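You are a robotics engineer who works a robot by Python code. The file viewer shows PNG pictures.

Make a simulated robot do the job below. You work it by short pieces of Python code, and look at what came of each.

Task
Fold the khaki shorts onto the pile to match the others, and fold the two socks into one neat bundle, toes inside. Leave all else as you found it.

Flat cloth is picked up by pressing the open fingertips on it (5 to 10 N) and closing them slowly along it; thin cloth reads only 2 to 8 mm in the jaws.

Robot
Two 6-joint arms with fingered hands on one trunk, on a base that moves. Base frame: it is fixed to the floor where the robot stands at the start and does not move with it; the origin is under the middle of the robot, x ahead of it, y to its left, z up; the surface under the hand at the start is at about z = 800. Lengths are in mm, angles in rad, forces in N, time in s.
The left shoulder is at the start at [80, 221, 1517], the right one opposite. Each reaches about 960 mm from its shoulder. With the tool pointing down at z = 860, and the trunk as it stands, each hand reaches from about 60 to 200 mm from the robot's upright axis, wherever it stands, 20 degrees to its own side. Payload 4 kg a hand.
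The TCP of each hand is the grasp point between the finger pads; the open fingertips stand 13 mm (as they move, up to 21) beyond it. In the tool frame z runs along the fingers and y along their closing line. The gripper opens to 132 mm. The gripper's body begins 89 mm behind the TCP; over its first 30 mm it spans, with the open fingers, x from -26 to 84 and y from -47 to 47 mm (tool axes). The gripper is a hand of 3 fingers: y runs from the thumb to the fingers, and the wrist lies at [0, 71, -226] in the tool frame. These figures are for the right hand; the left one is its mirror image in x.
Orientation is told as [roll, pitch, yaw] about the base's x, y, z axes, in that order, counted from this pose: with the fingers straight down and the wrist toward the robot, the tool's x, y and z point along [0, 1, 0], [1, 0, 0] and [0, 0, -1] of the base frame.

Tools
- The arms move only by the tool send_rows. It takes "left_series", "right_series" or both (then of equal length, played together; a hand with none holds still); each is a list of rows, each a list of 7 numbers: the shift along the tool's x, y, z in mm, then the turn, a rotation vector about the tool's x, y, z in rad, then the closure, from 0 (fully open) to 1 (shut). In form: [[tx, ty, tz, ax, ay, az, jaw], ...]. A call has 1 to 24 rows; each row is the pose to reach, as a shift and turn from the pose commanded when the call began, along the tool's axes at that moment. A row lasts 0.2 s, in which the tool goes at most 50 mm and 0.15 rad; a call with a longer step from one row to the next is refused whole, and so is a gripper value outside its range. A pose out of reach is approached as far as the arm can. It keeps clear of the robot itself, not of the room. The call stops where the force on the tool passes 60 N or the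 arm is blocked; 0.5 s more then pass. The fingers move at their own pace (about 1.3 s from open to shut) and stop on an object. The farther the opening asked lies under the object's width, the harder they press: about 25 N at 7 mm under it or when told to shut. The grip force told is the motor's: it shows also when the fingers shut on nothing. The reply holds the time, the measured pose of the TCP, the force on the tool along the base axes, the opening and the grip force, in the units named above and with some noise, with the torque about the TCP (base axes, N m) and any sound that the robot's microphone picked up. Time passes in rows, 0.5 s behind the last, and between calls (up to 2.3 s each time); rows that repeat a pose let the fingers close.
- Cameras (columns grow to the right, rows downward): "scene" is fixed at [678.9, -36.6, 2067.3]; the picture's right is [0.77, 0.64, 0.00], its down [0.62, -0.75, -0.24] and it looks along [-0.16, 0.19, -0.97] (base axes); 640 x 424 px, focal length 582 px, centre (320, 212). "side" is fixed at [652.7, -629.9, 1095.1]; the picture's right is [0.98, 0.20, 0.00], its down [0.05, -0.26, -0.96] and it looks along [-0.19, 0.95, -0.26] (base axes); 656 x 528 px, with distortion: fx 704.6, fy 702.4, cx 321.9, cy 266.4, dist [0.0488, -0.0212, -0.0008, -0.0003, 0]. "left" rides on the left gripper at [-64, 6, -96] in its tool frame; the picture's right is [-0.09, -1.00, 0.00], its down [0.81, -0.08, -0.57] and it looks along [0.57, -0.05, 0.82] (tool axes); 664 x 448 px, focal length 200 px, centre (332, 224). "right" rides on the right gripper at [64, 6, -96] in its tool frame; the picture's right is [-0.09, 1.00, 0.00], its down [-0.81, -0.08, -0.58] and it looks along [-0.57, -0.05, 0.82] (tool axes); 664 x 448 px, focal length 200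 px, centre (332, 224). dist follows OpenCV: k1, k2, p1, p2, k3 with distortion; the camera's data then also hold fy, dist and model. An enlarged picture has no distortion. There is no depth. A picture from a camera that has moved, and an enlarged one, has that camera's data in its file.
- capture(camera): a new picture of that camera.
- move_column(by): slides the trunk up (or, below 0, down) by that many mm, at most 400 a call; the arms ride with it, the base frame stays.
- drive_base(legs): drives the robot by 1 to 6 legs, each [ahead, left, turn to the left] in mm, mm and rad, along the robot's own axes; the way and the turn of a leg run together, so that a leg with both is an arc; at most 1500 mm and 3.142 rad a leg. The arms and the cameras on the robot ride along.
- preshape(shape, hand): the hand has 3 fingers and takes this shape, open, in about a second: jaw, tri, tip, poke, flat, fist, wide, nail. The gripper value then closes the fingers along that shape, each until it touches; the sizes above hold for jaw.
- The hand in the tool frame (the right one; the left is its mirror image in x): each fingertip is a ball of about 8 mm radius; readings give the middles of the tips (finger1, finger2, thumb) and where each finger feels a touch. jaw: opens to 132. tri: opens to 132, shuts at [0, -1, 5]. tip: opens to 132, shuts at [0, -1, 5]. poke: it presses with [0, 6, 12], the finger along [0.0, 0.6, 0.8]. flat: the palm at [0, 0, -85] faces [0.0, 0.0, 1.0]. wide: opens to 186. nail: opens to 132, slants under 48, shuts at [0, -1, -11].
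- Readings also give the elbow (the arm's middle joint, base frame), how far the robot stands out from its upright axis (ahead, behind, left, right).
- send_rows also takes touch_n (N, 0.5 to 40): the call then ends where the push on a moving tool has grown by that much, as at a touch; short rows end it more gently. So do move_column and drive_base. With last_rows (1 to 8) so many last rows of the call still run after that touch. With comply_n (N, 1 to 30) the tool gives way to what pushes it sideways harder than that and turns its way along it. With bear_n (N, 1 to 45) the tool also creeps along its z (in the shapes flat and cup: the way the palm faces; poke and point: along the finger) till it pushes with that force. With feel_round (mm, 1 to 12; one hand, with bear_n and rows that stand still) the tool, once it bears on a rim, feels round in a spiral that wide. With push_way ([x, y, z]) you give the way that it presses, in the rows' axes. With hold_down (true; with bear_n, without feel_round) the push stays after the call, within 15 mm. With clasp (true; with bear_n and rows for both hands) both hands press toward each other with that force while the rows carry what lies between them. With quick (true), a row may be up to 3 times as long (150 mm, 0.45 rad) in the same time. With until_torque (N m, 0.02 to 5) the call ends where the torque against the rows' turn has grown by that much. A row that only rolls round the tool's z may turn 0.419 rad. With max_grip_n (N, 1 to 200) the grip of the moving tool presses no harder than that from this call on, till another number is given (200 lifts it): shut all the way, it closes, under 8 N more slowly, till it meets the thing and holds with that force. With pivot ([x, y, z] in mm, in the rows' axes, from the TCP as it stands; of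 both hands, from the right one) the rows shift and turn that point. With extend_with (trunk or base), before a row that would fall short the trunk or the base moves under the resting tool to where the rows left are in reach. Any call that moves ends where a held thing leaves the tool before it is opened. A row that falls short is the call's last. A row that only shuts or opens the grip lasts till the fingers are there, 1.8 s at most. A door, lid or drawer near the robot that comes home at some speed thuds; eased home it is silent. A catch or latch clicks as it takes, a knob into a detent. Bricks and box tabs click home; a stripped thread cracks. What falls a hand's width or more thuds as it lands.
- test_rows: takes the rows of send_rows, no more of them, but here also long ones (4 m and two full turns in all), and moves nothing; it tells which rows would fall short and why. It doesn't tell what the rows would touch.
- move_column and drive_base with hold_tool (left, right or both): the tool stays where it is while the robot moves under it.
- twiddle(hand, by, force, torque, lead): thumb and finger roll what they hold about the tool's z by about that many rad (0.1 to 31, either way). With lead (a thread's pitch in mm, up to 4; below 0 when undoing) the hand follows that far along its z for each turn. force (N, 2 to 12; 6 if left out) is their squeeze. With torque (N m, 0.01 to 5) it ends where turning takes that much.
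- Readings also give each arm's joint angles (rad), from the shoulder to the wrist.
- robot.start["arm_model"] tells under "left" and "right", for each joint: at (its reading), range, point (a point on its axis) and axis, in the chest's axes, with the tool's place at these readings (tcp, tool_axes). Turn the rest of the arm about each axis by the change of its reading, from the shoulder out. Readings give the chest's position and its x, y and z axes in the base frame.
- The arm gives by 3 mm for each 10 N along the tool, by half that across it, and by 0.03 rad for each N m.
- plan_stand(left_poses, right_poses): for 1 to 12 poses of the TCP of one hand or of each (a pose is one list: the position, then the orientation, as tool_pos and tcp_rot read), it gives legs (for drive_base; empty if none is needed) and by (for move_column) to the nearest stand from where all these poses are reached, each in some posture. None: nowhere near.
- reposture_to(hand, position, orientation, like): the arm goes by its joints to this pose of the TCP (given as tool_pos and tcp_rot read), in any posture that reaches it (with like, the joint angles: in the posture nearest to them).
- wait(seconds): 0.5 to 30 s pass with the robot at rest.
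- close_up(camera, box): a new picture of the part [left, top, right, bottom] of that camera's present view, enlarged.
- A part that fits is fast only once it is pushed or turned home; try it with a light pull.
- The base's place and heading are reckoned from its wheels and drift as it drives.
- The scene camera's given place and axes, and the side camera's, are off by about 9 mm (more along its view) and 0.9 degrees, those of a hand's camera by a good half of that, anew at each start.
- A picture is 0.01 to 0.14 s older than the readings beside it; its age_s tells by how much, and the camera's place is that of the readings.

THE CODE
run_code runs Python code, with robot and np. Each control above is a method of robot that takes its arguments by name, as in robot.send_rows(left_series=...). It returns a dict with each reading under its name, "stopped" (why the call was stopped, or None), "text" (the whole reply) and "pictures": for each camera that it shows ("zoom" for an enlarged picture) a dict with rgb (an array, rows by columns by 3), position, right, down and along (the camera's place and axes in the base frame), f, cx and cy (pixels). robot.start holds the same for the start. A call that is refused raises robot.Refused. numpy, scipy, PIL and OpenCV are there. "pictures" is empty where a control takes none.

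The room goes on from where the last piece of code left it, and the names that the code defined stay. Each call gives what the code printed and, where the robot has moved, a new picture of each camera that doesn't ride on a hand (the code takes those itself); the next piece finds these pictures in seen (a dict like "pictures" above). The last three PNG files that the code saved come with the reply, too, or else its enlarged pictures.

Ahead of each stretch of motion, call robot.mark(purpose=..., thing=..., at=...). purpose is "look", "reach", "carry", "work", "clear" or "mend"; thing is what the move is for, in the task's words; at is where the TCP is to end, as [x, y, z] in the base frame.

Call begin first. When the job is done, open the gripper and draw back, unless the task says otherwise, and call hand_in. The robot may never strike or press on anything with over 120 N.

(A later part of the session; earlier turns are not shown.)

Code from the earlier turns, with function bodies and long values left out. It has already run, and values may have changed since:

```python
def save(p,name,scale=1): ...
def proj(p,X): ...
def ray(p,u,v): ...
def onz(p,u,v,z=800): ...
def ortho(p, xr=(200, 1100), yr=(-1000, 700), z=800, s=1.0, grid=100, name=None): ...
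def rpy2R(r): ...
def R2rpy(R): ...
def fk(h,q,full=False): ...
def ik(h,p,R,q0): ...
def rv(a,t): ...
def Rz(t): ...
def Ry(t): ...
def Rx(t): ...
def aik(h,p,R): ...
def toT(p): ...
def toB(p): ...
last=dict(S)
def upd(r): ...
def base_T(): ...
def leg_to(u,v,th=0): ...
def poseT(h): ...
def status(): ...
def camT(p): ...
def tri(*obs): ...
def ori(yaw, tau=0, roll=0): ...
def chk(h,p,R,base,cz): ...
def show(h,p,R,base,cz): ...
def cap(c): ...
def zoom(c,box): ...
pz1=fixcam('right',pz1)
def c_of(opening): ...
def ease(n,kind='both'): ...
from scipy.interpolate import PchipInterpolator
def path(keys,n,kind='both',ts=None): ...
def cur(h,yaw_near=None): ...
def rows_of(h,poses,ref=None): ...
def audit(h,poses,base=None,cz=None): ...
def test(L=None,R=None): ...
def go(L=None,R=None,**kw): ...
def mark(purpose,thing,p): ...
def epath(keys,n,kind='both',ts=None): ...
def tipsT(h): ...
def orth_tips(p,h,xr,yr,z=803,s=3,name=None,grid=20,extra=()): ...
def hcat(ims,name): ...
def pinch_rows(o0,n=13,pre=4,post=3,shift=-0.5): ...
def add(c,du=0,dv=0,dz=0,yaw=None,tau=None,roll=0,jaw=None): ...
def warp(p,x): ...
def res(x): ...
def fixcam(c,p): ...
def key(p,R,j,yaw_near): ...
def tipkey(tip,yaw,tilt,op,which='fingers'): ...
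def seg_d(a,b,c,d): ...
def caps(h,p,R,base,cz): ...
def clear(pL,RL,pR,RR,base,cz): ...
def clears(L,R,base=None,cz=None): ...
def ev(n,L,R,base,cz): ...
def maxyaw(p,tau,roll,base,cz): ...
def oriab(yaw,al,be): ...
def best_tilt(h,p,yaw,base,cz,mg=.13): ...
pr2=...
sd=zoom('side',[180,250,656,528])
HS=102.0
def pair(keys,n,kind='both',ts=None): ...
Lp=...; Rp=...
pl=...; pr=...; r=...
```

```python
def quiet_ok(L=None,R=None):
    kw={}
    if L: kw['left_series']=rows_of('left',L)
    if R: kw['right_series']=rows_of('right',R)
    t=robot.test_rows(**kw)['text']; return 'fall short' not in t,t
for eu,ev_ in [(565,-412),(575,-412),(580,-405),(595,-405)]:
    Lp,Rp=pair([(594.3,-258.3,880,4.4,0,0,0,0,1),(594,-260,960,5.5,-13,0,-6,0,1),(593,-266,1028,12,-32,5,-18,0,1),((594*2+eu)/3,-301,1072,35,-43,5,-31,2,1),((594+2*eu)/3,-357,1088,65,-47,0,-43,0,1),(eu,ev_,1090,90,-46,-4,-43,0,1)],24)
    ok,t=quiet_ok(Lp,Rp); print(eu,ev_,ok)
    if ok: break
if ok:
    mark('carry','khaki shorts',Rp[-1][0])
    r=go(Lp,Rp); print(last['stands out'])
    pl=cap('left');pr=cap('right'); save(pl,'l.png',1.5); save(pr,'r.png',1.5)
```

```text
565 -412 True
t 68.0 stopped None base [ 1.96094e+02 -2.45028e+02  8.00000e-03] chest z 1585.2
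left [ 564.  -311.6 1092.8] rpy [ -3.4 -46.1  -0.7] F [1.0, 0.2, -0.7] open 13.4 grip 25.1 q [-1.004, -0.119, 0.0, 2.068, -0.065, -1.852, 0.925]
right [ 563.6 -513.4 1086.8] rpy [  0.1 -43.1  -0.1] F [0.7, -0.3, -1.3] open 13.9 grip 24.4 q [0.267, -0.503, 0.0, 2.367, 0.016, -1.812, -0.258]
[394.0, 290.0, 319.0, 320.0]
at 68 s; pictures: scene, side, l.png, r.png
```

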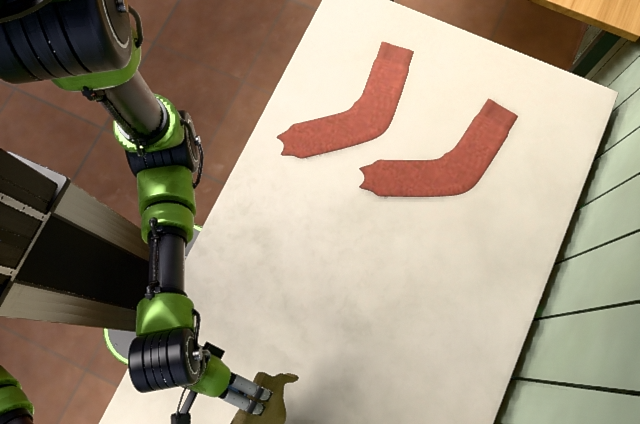

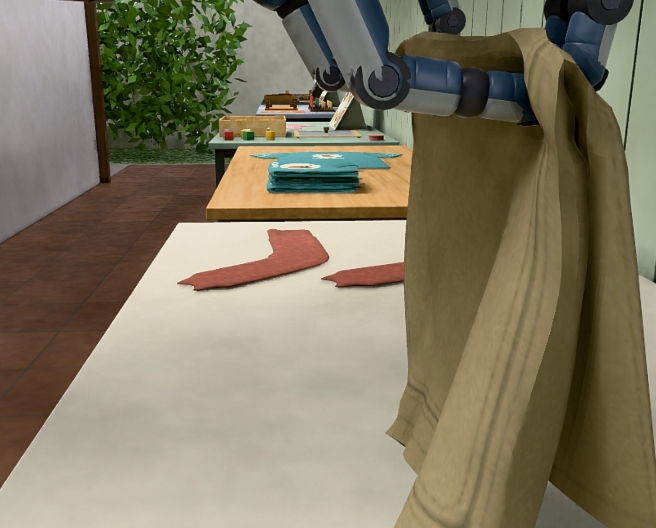

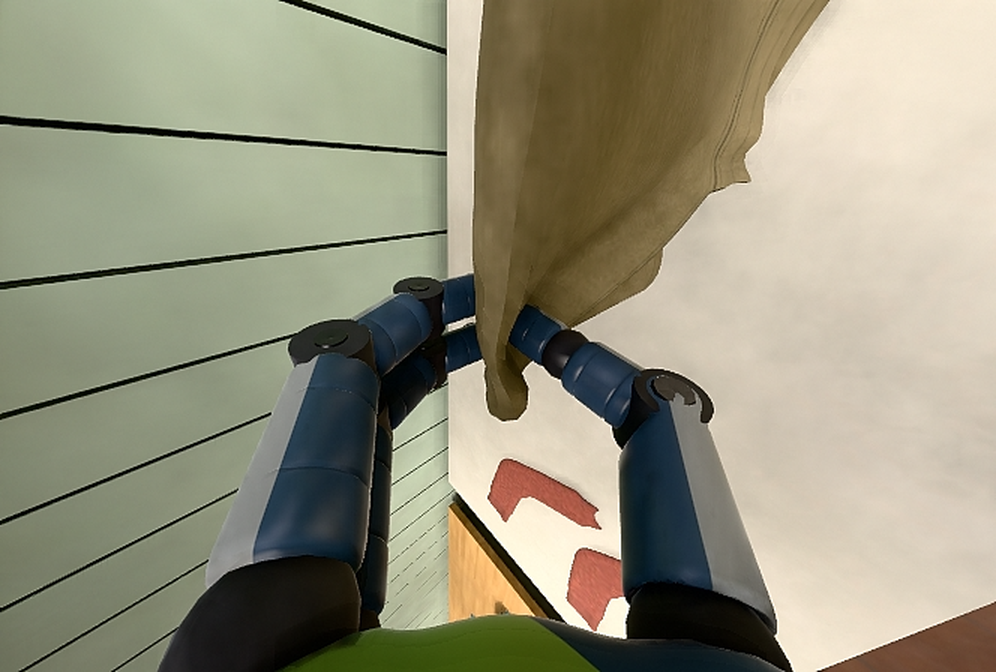

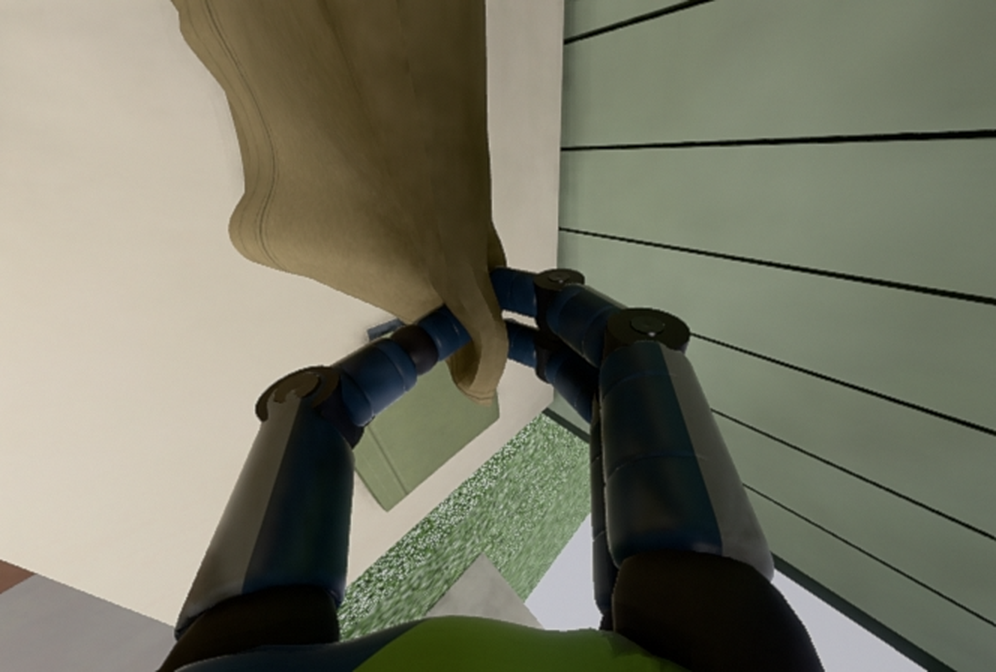

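```python
sd=cap('side'); sc=cap('scene')
print('waist seam corner',tri((pl,750/1.5,181/1.5),(sd,386,433)))
print('hem outer corner?',tri((pl,660/1.5,265/1.5),(sc,298,378)))
for z in (825,830,835): print(z,'pile waist centre',np.round(onz(pr,388/1.5,511/1.5,z)),'crease centre',np.round(onz(pr,498/1.5,418/1.5,z)))
print('pile waist centre',tri((pr,388/1.5,511/1.5),(pr2,464/2,835/2)),tri((pr,388/1.5,511/1.5),(pz1,262/2,780/2)))
print('table far corner',onz(pr,549/1.5,408/1.5,800))
for z in (850,865,880): print(z,'waist centre fold',np.round(onz(pr,232/1.5,232/1.5,z)))
zl=zoom('left',[290,60,540,300]); save(zl,'z.png',2)
zs=zoom('scene',[200,340,330,424]); save(zs,'z2.png',1.5)
zd=zoom('side',[340,0,656,528]); save(zd,'z3.png',2)
```

```text
waist seam corner (array([ 541. , -366.4,  863.5]), [3.0, 3.0])
hem outer corner? (array([ 605.8, -271.3,  777.9]), [0.8, 0.8])
825 pile waist centre [ 501. -966.  825.] crease centre [ 759. -957.  825.]
830 pile waist centre [ 501. -958.  830.] crease centre [ 755. -950.  830.]
835 pile waist centre [ 501. -951.  835.] crease centre [ 751. -943.  835.]
pile waist centre (array([ 500.8, -963.5,  826.4]), [0.2, 0.2]) (array([ 501.9, -968. ,  824.3]), [1.1, 1.1])
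table far corner [  960.75670747 -1116.49500409   800.        ]
850 waist centre fold [ 513. -498.  850.]
865 waist centre fold [ 512. -496.  865.]
880 waist centre fold [ 512. -493.  880.]
at 70 s; pictures: z.png, z2.png, z3.png
```

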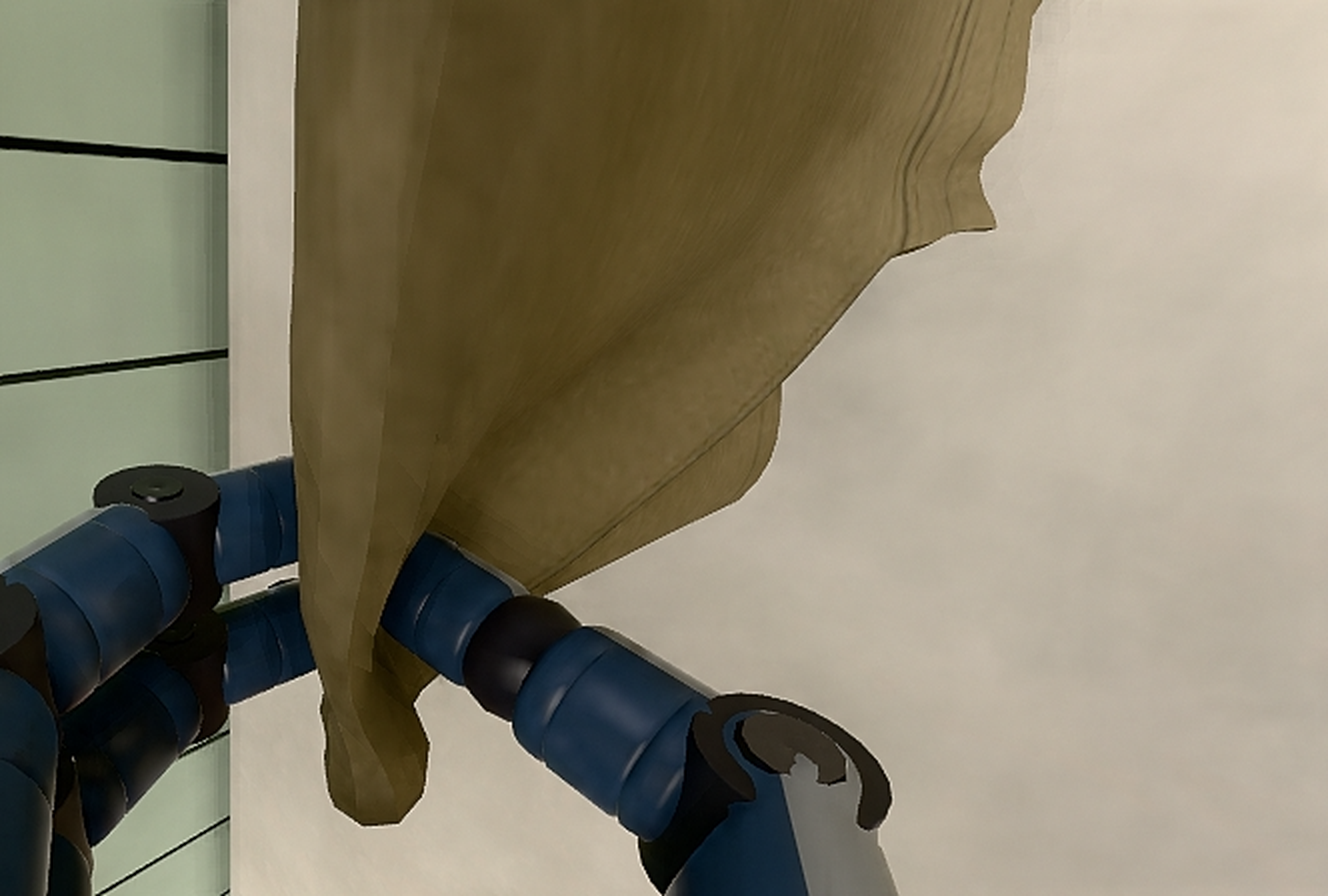

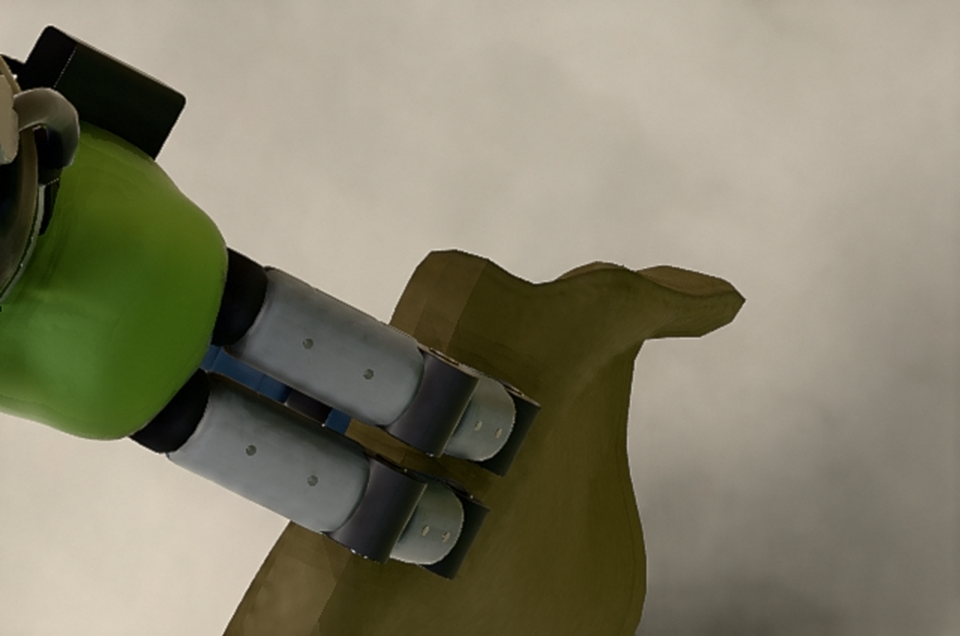

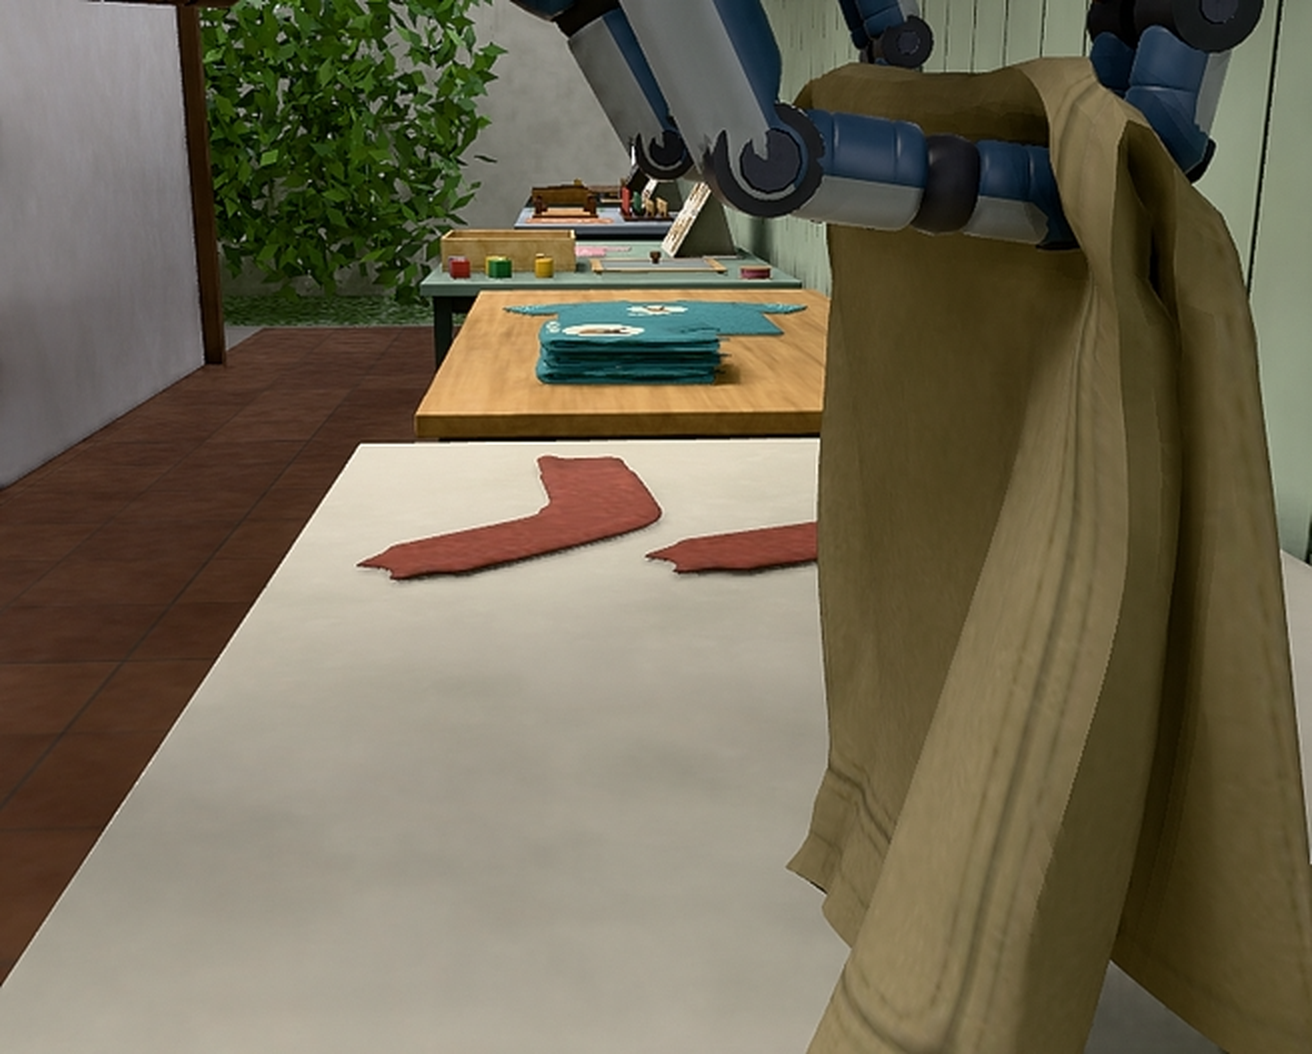

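```python
leg=leg_to(160,-645,0.008); print(leg)
mark('carry','khaki shorts',(528,-913,1087))
r=upd(robot.drive_base(legs=[leg])); status()
pl=cap('left');pr=cap('right'); save(pl,'l.png',1.5); save(pr,'r.png',1.5)
a=ortho(pl,xr=(420,820),yr=(-1020,-600),z=827,s=1.7,grid=50); b=ortho(pr,xr=(420,820),yr=(-1020,-600),z=827,s=1.7,grid=50); hcat([a,b],'o1.png')
```

```text
[-39.28522313990809, -399.6708698141015, 3.537555513244417e-05]
t 73.6 stopped None base [ 1.55976e+02 -6.27394e+02  4.00000e-03] chest z 1584.8
left [ 524.8 -698.4 1091.5] rpy [ -3.4 -46.1  -0.9] F [0.5, -0.8, -1.5] open 13.4 grip 25.5 q [-1.002, -0.119, 0.0, 2.068, -0.065, -1.85, 0.922]
right [ 524.7 -902.6 1087.8] rpy [  0.2 -43.2  -0.3] F [-0.4, 0.1, -0.2] open 13.9 grip 24.7 q [0.269, -0.503, 0.0, 2.368, 0.016, -1.812, -0.26]
at 74 s; pictures: scene, side, l.png, r.png, o1.png
```

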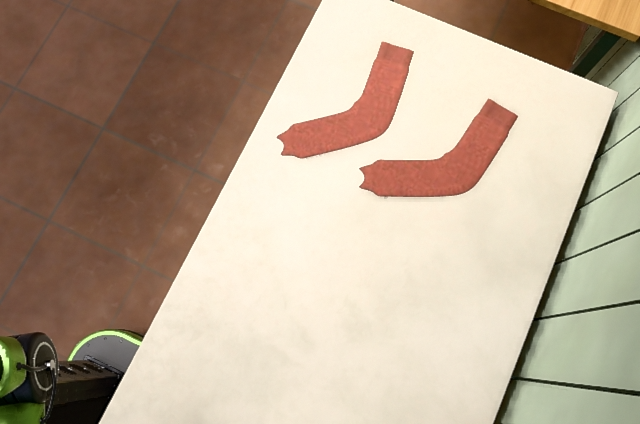

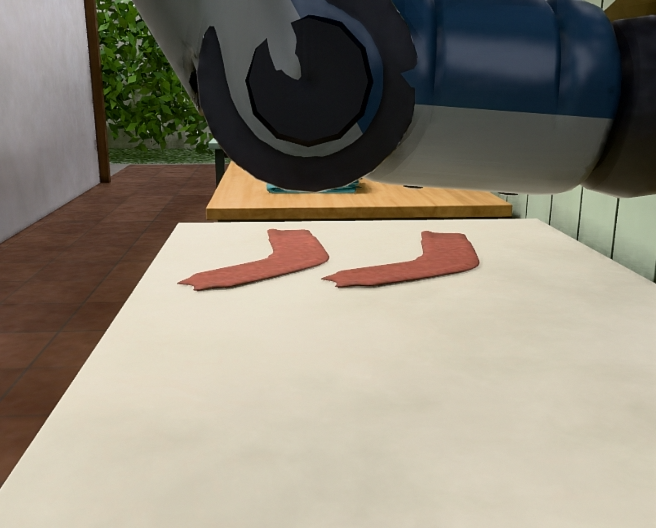

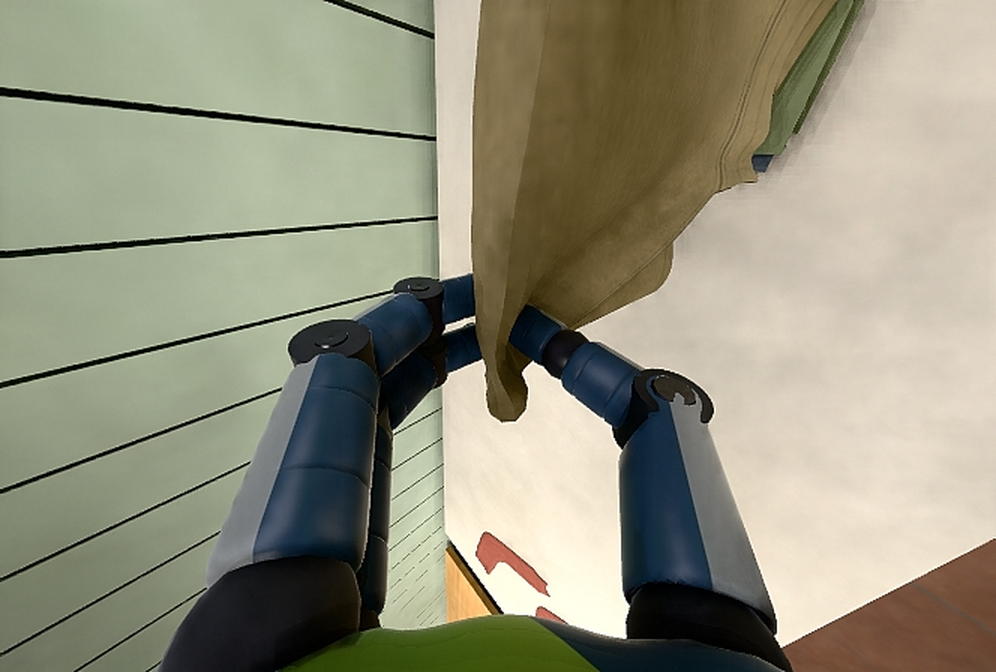

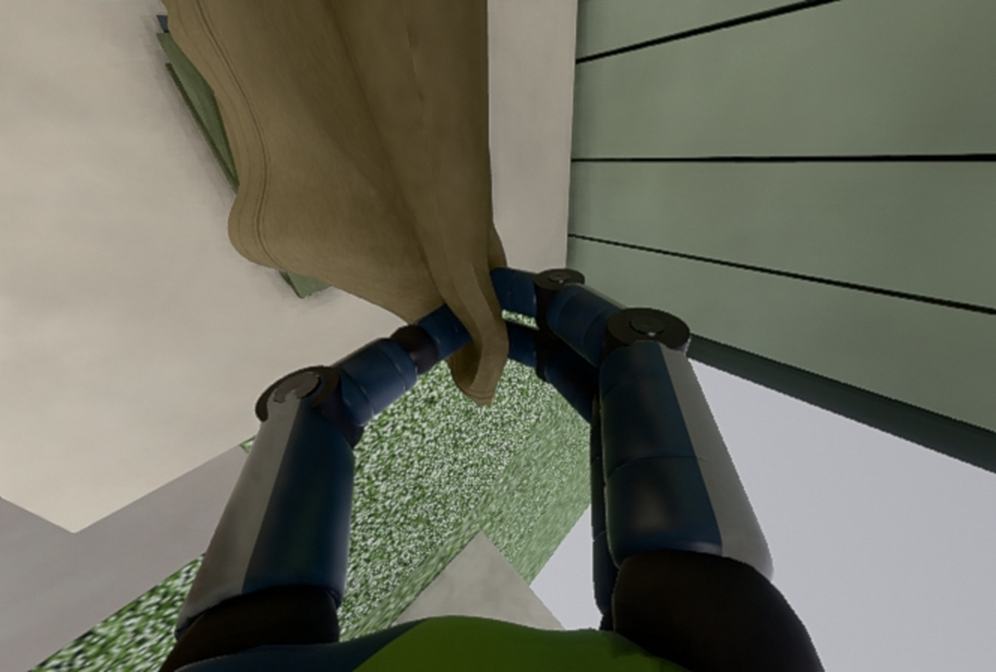

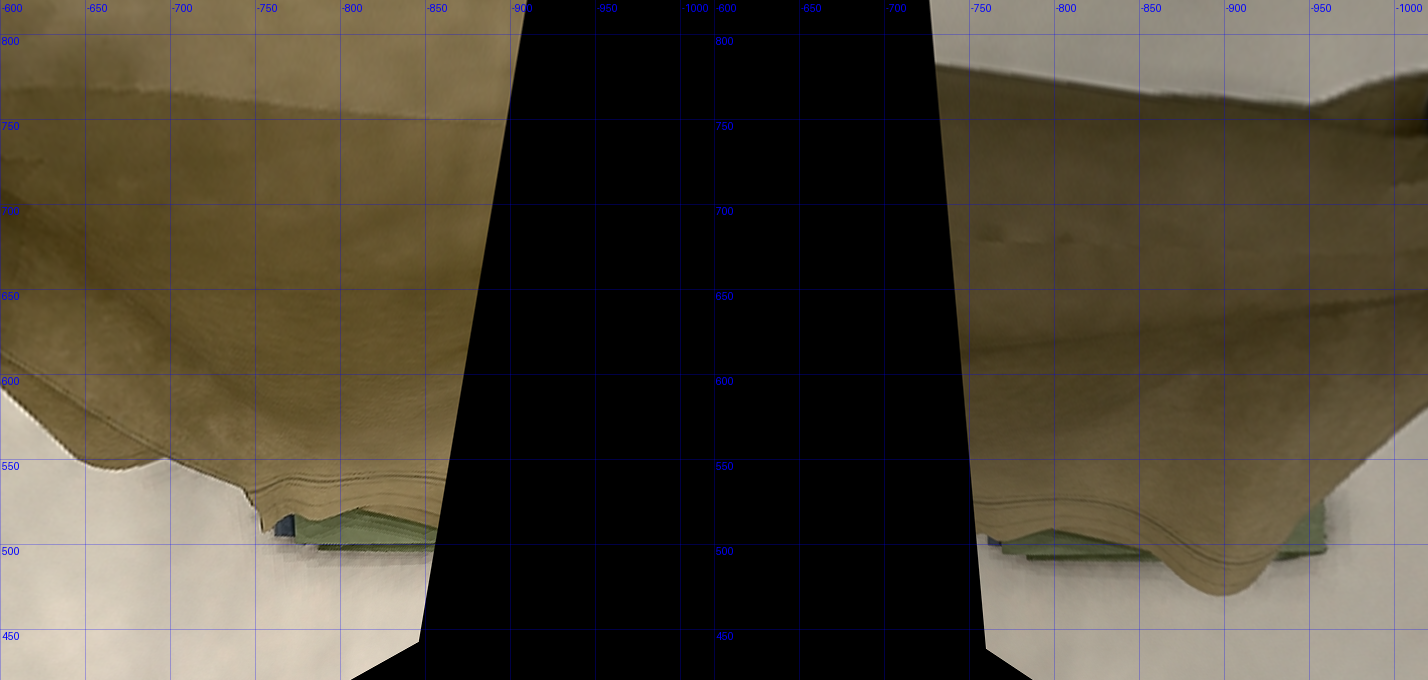

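```python
Lp,Rp=pair([(524.7,-800.5,1089.6,90,-46,-4,-43,0,1),(539,-816,1088,90,-45,-4,-43,0,1)],3)
ok,t=quiet_ok(Lp,Rp); print(ok,t)
if ok:
    mark('carry','khaki shorts',(539,-918,1018))
    r=go(Lp,Rp)
    r=upd(robot.move_column(by=-68)); status()
    pl=cap('left');pr=cap('right'); save(pl,'l.png',1.5); save(pr,'r.png',1.5)
    a=ortho(pl,xr=(420,820),yr=(-1020,-600),z=827,s=1.7,grid=50); b=ortho(pr,xr=(420,820),yr=(-1020,-600),z=827,s=1.7,grid=50); hcat([a,b],'o1.png')
```

```text
True every row is in reach
left fingertips at the last pose, as now bent (base frame): [[722.0, -556.0, 1095.0], [716.0, -532.0, 1093.0], [703.0, -548.0, 1082.0]]
right fingertips at the last pose, as now bent (base frame): [[766.0, -728.0, 1093.0], [772.0, -752.0, 1092.0], [754.0, -744.0, 1080.0]]
t 77.2 stopped None base [ 1.55976e+02 -6.27394e+02  4.00000e-03] chest z 1584.1
left [ 540.5 -714.8 1089.1] rpy [ -4.1 -44.9   0.1] F [0.5, -0.4, -1.7] open 13.4 grip 24.6 q [-0.984, -0.061, 0.0, 2.004, -0.044, -1.848, 0.923]
right [ 537.4 -916.6 1088.9] rpy [  0.1 -43.2  -0.3] F [1.0, -0.1, -1.5] open 13.9 grip 25.0 q [0.321, -0.45, 0.0, 2.339, 0.017, -1.836, -0.311]
t 78.2 stopped None base [ 1.55976e+02 -6.27394e+02  4.00000e-03] chest z 1558.4
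left [ 540.6 -714.2 1061.7] rpy [ -4.1 -44.9   0.1] F [0.0, -0.1, -1.1] open 13.4 grip 24.6 q [-0.983, -0.061, 0.0, 2.007, -0.044, -1.85, 0.922]
right [ 537.3 -916.9 1062.6] rpy [  0.1 -43.2  -0.3] F [-0.8, 0.6, -0.8] open 13.9 grip 24.5 q [0.319, -0.45, 0.0, 2.342, 0.017, -1.84, -0.309]
at 79 s; pictures: scene, side, l.png, r.png, o1.png
```

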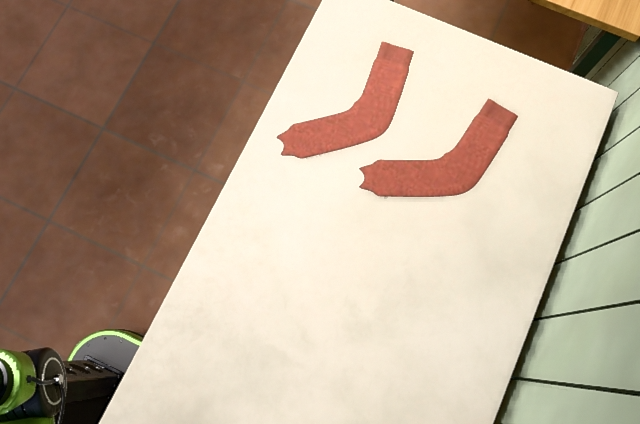

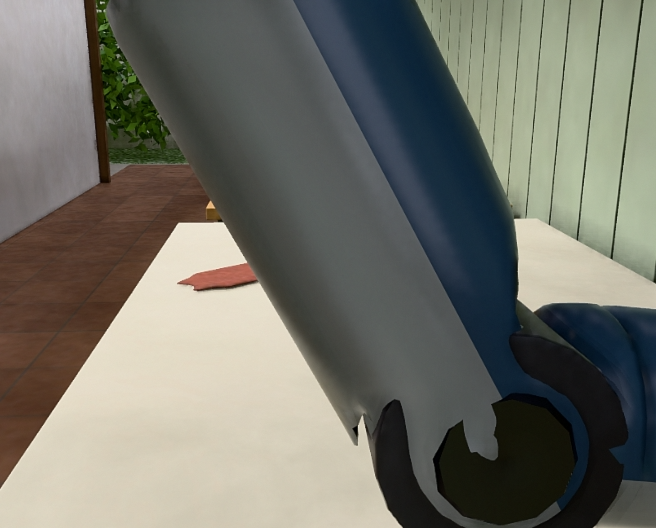

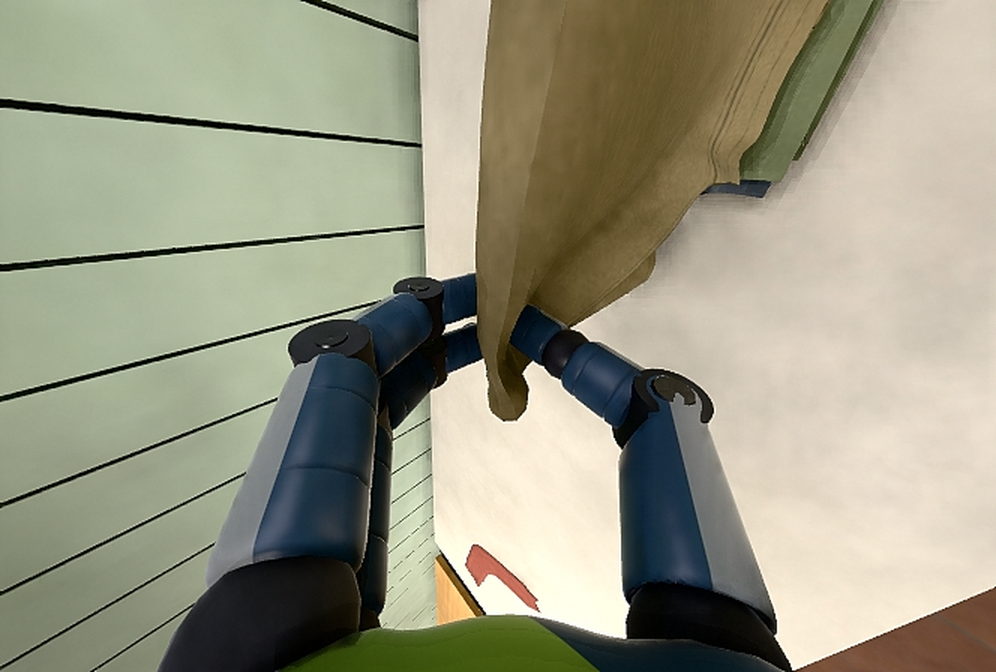

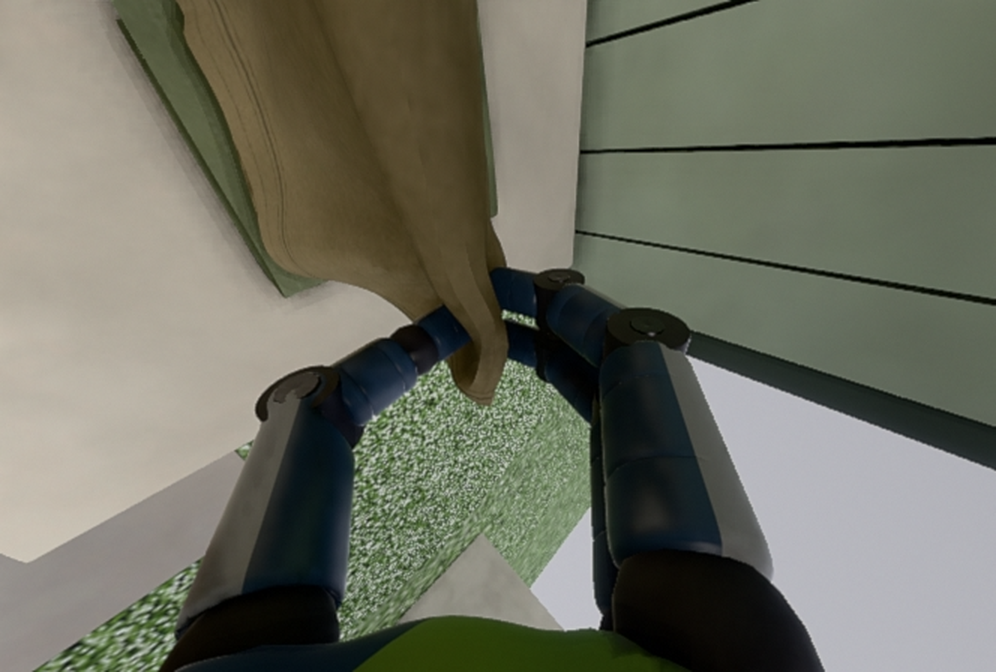

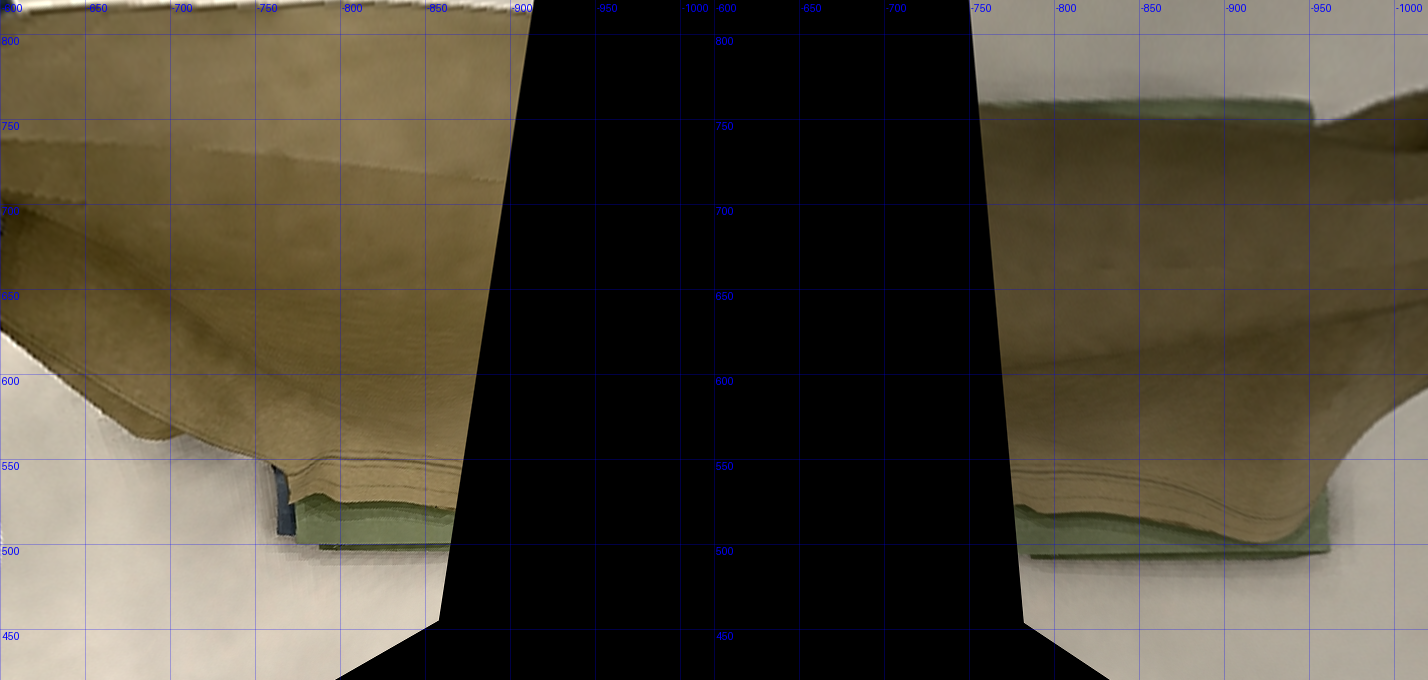

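```python
print(last['text'])
Lp,Rp=pair([(539,-815.5,1062,90,-45,-4,-43,0,1),(542,-816,1020,90,-42,-4,-41,0,1),(592,-816,990,90,-38,-3,-38,0,1),(655,-815,935,90,-30,-1,-30,0,1),(710,-814,882,90,-24,0,-24,0,1),(730,-814,853,90,-22,0,-22,0,1)],18)
r=test(Lp,Rp)
```

```text
time_s: 78.2
left_tool_pos: [709.9, -546.2, 1061.7]
left_tcp_rot: [-0.071, -0.784, 0.268]
left_force: [0.0, -0.1, -1.1]
left_ft_torque: [-0.02, 0.09, -0.01]
left_opening: 13.4
left_finger_force: 24.6
left_shape: jaw
left_fingertips: [[-11.8, 12.1, 3.5], [11.9, 10.2, 4.4], [0.2, -8.8, 1.1]]
left_joint angles: [-0.983, -0.061, 0.0, 2.007, -0.044, -1.85, 0.922]
left_elbow: [350.8, -339.6, 1182.5]
right_tool_pos: [760.2, -742.6, 1062.6]
right_tcp_rot: [0.001, -0.754, 0.261]
right_force: [-0.8, 0.6, -0.8]
right_ft_torque: [0.01, 0.01, -0.03]
right_opening: 13.9
right_finger_force: 24.5
right_shape: jaw
right_fingertips: [[11.7, 9.6, 3.5], [-12.0, 9.1, 2.4], [0.8, -9.7, 0.8]]
right_joint angles: [0.319, -0.45, 0.0, 2.342, 0.017, -1.84, -0.309]
right_elbow: [322.6, -751.7, 1205.0]
right hand out of reach, approached as far as the arm can: row 1 (row 1: the arm would meet the robot's body; short by 42.0 mm and 0.0 rad)
trunk travel left (down, up): [-812.0, 28.0]
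robot x, y, heading: [316.0, -564.0, 0.271]
stands out: [409.0, 290.0, 319.0, 336.0]
chest position: [319.7, -566.9, 1558.4]
chest axes: [[0.9645, 0.264, -0.0011], [-0.264, 0.9645, 0.0006], [0.0012, -0.0003, 1.0]]
left margins [0.17, 0.19, 0.22, 0.24, 0.25, 0.26, 0.26, 0.27, 0.29, 0.3, 0.33, 0.36, 0.41, 0.47, 0.56, -9.0, -9.0, -9.0] maxD 999 step 24.1 0.036
right margins [0.17, 0.2, 0.22, 0.24, 0.24, 0.22, 0.22, 0.21, 0.2, 0.2, 0.21, 0.22, 0.24, 0.27, 0.31, 0.35, 0.39, 0.4] maxD 673 step 24.1 0.036
left hand would fall short: row 17, 18 (row 17: the arm is stretched; short by 6.0 mm and 0.0 rad; the last pose is in reach with the trunk moved by -150.0 mm; with extend_with the robot looks for a place from which the rows are in reach)
left fingertips at the last pose, as now bent (base frame): [[907.0, -503.0, 855.0], [900.0, -481.0, 854.0], [884.0, -497.0, 850.0]]
right fingertips at the last pose, as now bent (base frame): [[952.0, -676.0, 852.0], [957.0, -699.0, 852.0], [936.0, -693.0, 847.0]]
at 79 s; pictures: scene, side
```

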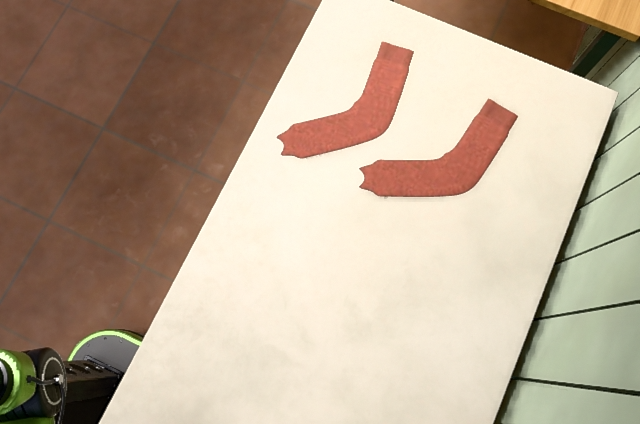

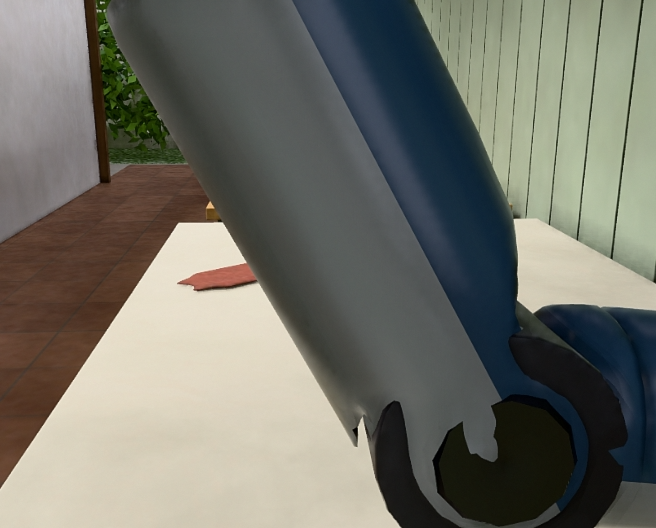

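```python
Lp,Rp=pair([(539,-815.5,1062,90,-45,-4,-43,0,1),(541,-816,1020,90,-42,-4,-41,0,1),(592,-816,990,90,-38,-3,-38,0,1),(650,-815,948,90,-32,-1,-32,0,1),(688,-814,918,90,-27,0,-27,0,1)],15)
ok,t=quiet_ok(Lp,Rp); print(ok)
if ok:
    mark('carry','khaki shorts',(730,-916,853))
    r=go(Lp,Rp)
    pl=cap('left');pr=cap('right'); save(pl,'l.png',1.5); save(pr,'r.png',1.5)
    a=ortho(pl,xr=(420,820),yr=(-1020,-600),z=832,s=1.7,grid=50); b=ortho(pr,xr=(420,820),yr=(-1020,-600),z=832,s=1.7,grid=50); hcat([a,b],'o1.png')
```

```text
True
t 82.5 stopped None base [ 1.55976e+02 -6.27394e+02  4.00000e-03] chest z 1558.7
left [ 687.4 -713.9  919.5] rpy [ -0.1 -26.8  -0.2] F [0.2, 0.3, 0.0] open 13.4 grip 24.8 q [-0.639, 0.375, 0.0, 1.103, 0.136, -1.662, 0.635]
right [ 687.1 -915.4  916.8] rpy [ -0.1 -26.7   0.3] F [0.1, 0.1, -0.1] open 13.8 grip 25.2 q [0.154, 0.094, 0.0, 1.478, -0.042, -1.799, -0.162]
at 83 s; pictures: scene, side, l.png, r.png, o1.png
```

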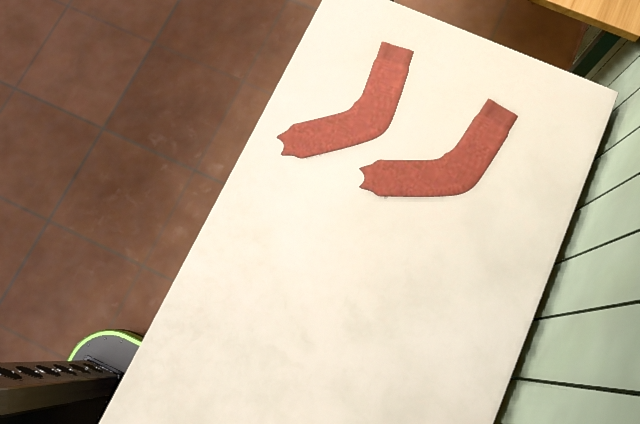

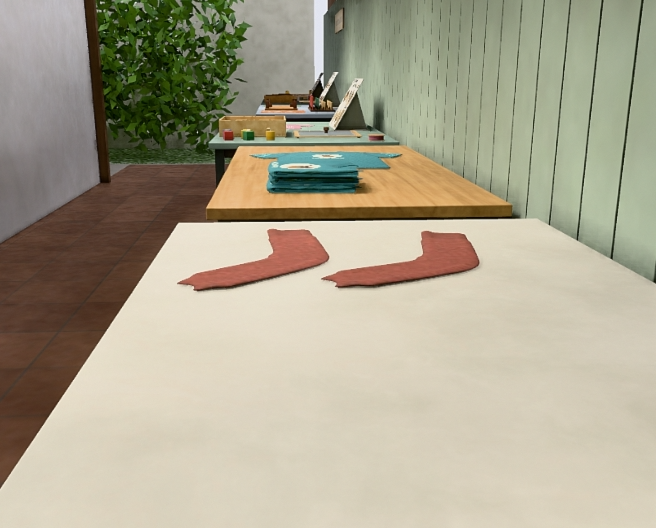

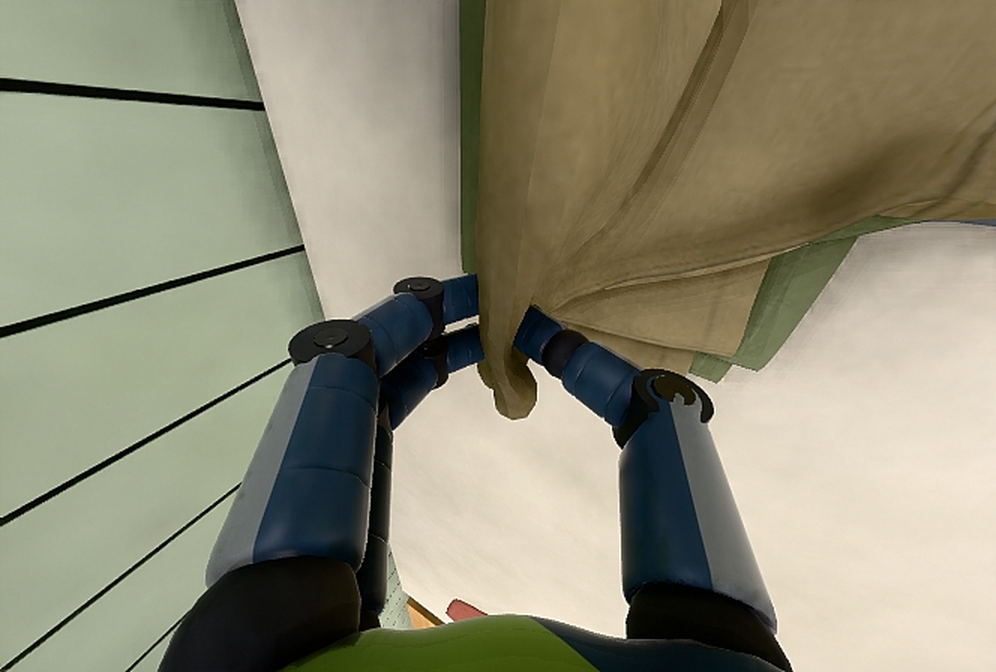

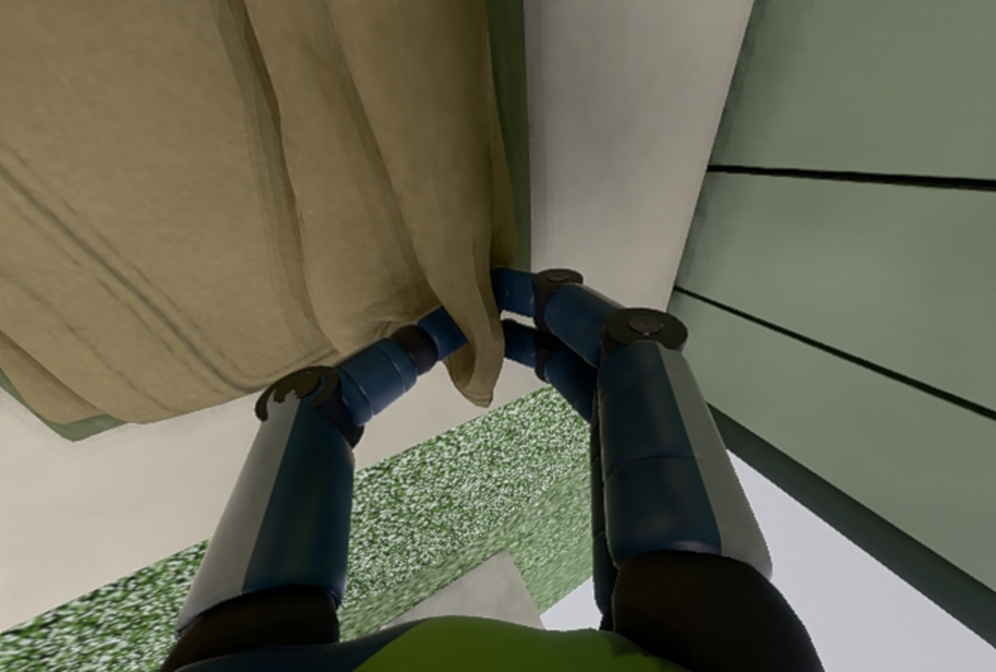

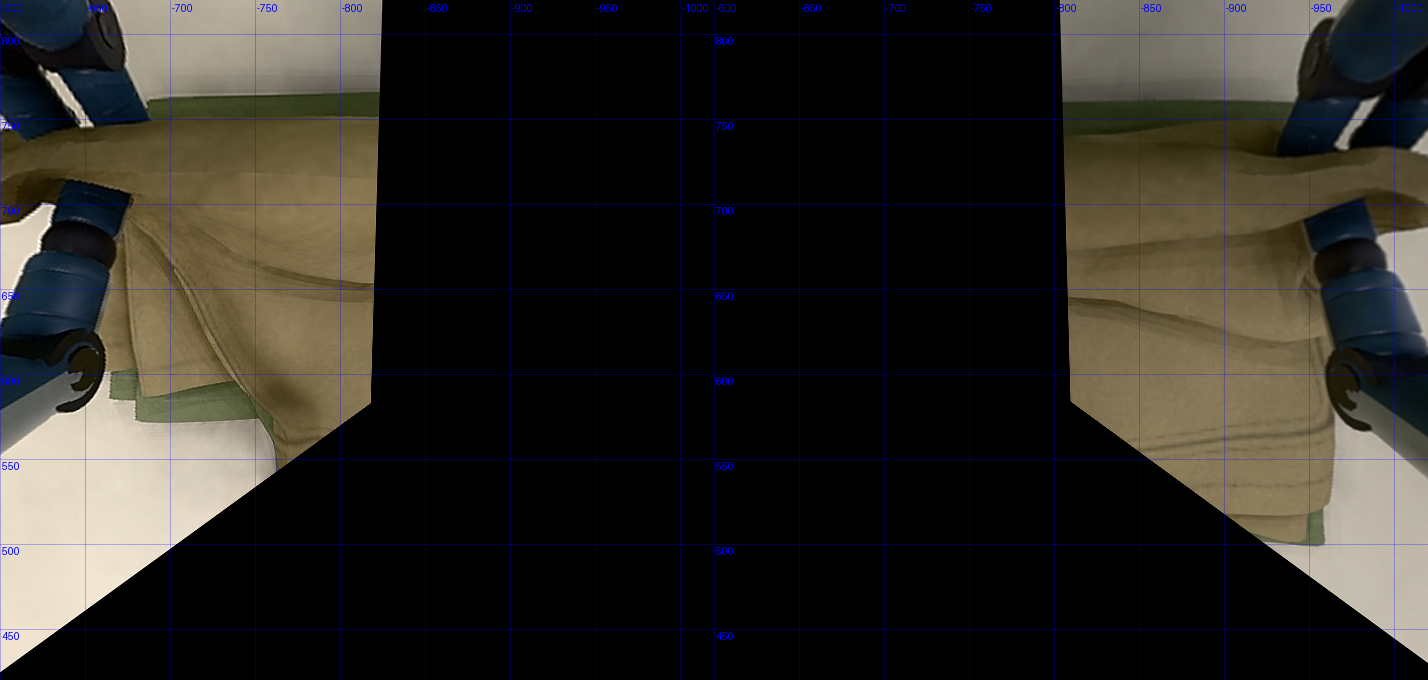

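```python
Lp,Rp=pair([(687.3,-814.6,918,90,-27,0,-27,0,1),(718,-814,898,90,-23,0,-23,0,1)],4)
ok,t=quiet_ok(Lp,Rp); print(ok)
if ok:
    r=go(Lp,Rp)
    r=upd(robot.move_column(by=-38)); status()
    pl=cap('left');pr=cap('right'); save(pl,'l.png',1.5); save(pr,'r.png',1.5)
    a=ortho(pl,xr=(420,820),yr=(-1020,-600),z=835,s=1.7,grid=50); b=ortho(pr,xr=(420,820),yr=(-1020,-600),z=835,s=1.7,grid=50); hcat([a,b],'o1.png')
```

```text
True
t 83.9 stopped None base [ 1.55976e+02 -6.27394e+02  4.00000e-03] chest z 1558.7
left [ 718.8 -710.4  896.4] rpy [  0.1 -23.3   0.1] F [-1.0, -0.3, -0.1] open 13.4 grip 25.1 q [-0.586, 0.536, 0.0, 0.785, 0.159, -1.562, 0.567]
right [ 717.5 -915.   898.2] rpy [  0.  -23.1   0.1] F [-0.5, 0.7, 0.0] open 13.8 grip 24.7 q [0.14, 0.227, 0.0, 1.257, -0.044, -1.773, -0.145]
t 85.1 stopped None base [ 1.55976e+02 -6.27394e+02  4.00000e-03] chest z 1522.1
left [ 718.9 -711.3  859.6] rpy [  0.  -23.3   0.1] F [0.4, -1.2, 1.9] open 13.4 grip 25.4 q [-0.586, 0.534, 0.0, 0.787, 0.159, -1.564, 0.567]
right [ 718.  -914.3  861.4] rpy [  0.  -23.1   0.1] F [0.9, 0.5, 1.3] open 13.8 grip 24.7 q [0.14, 0.229, 0.0, 1.258, -0.042, -1.775, -0.145]
at 85 s; pictures: scene, side, l.png, r.png, o1.png
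```

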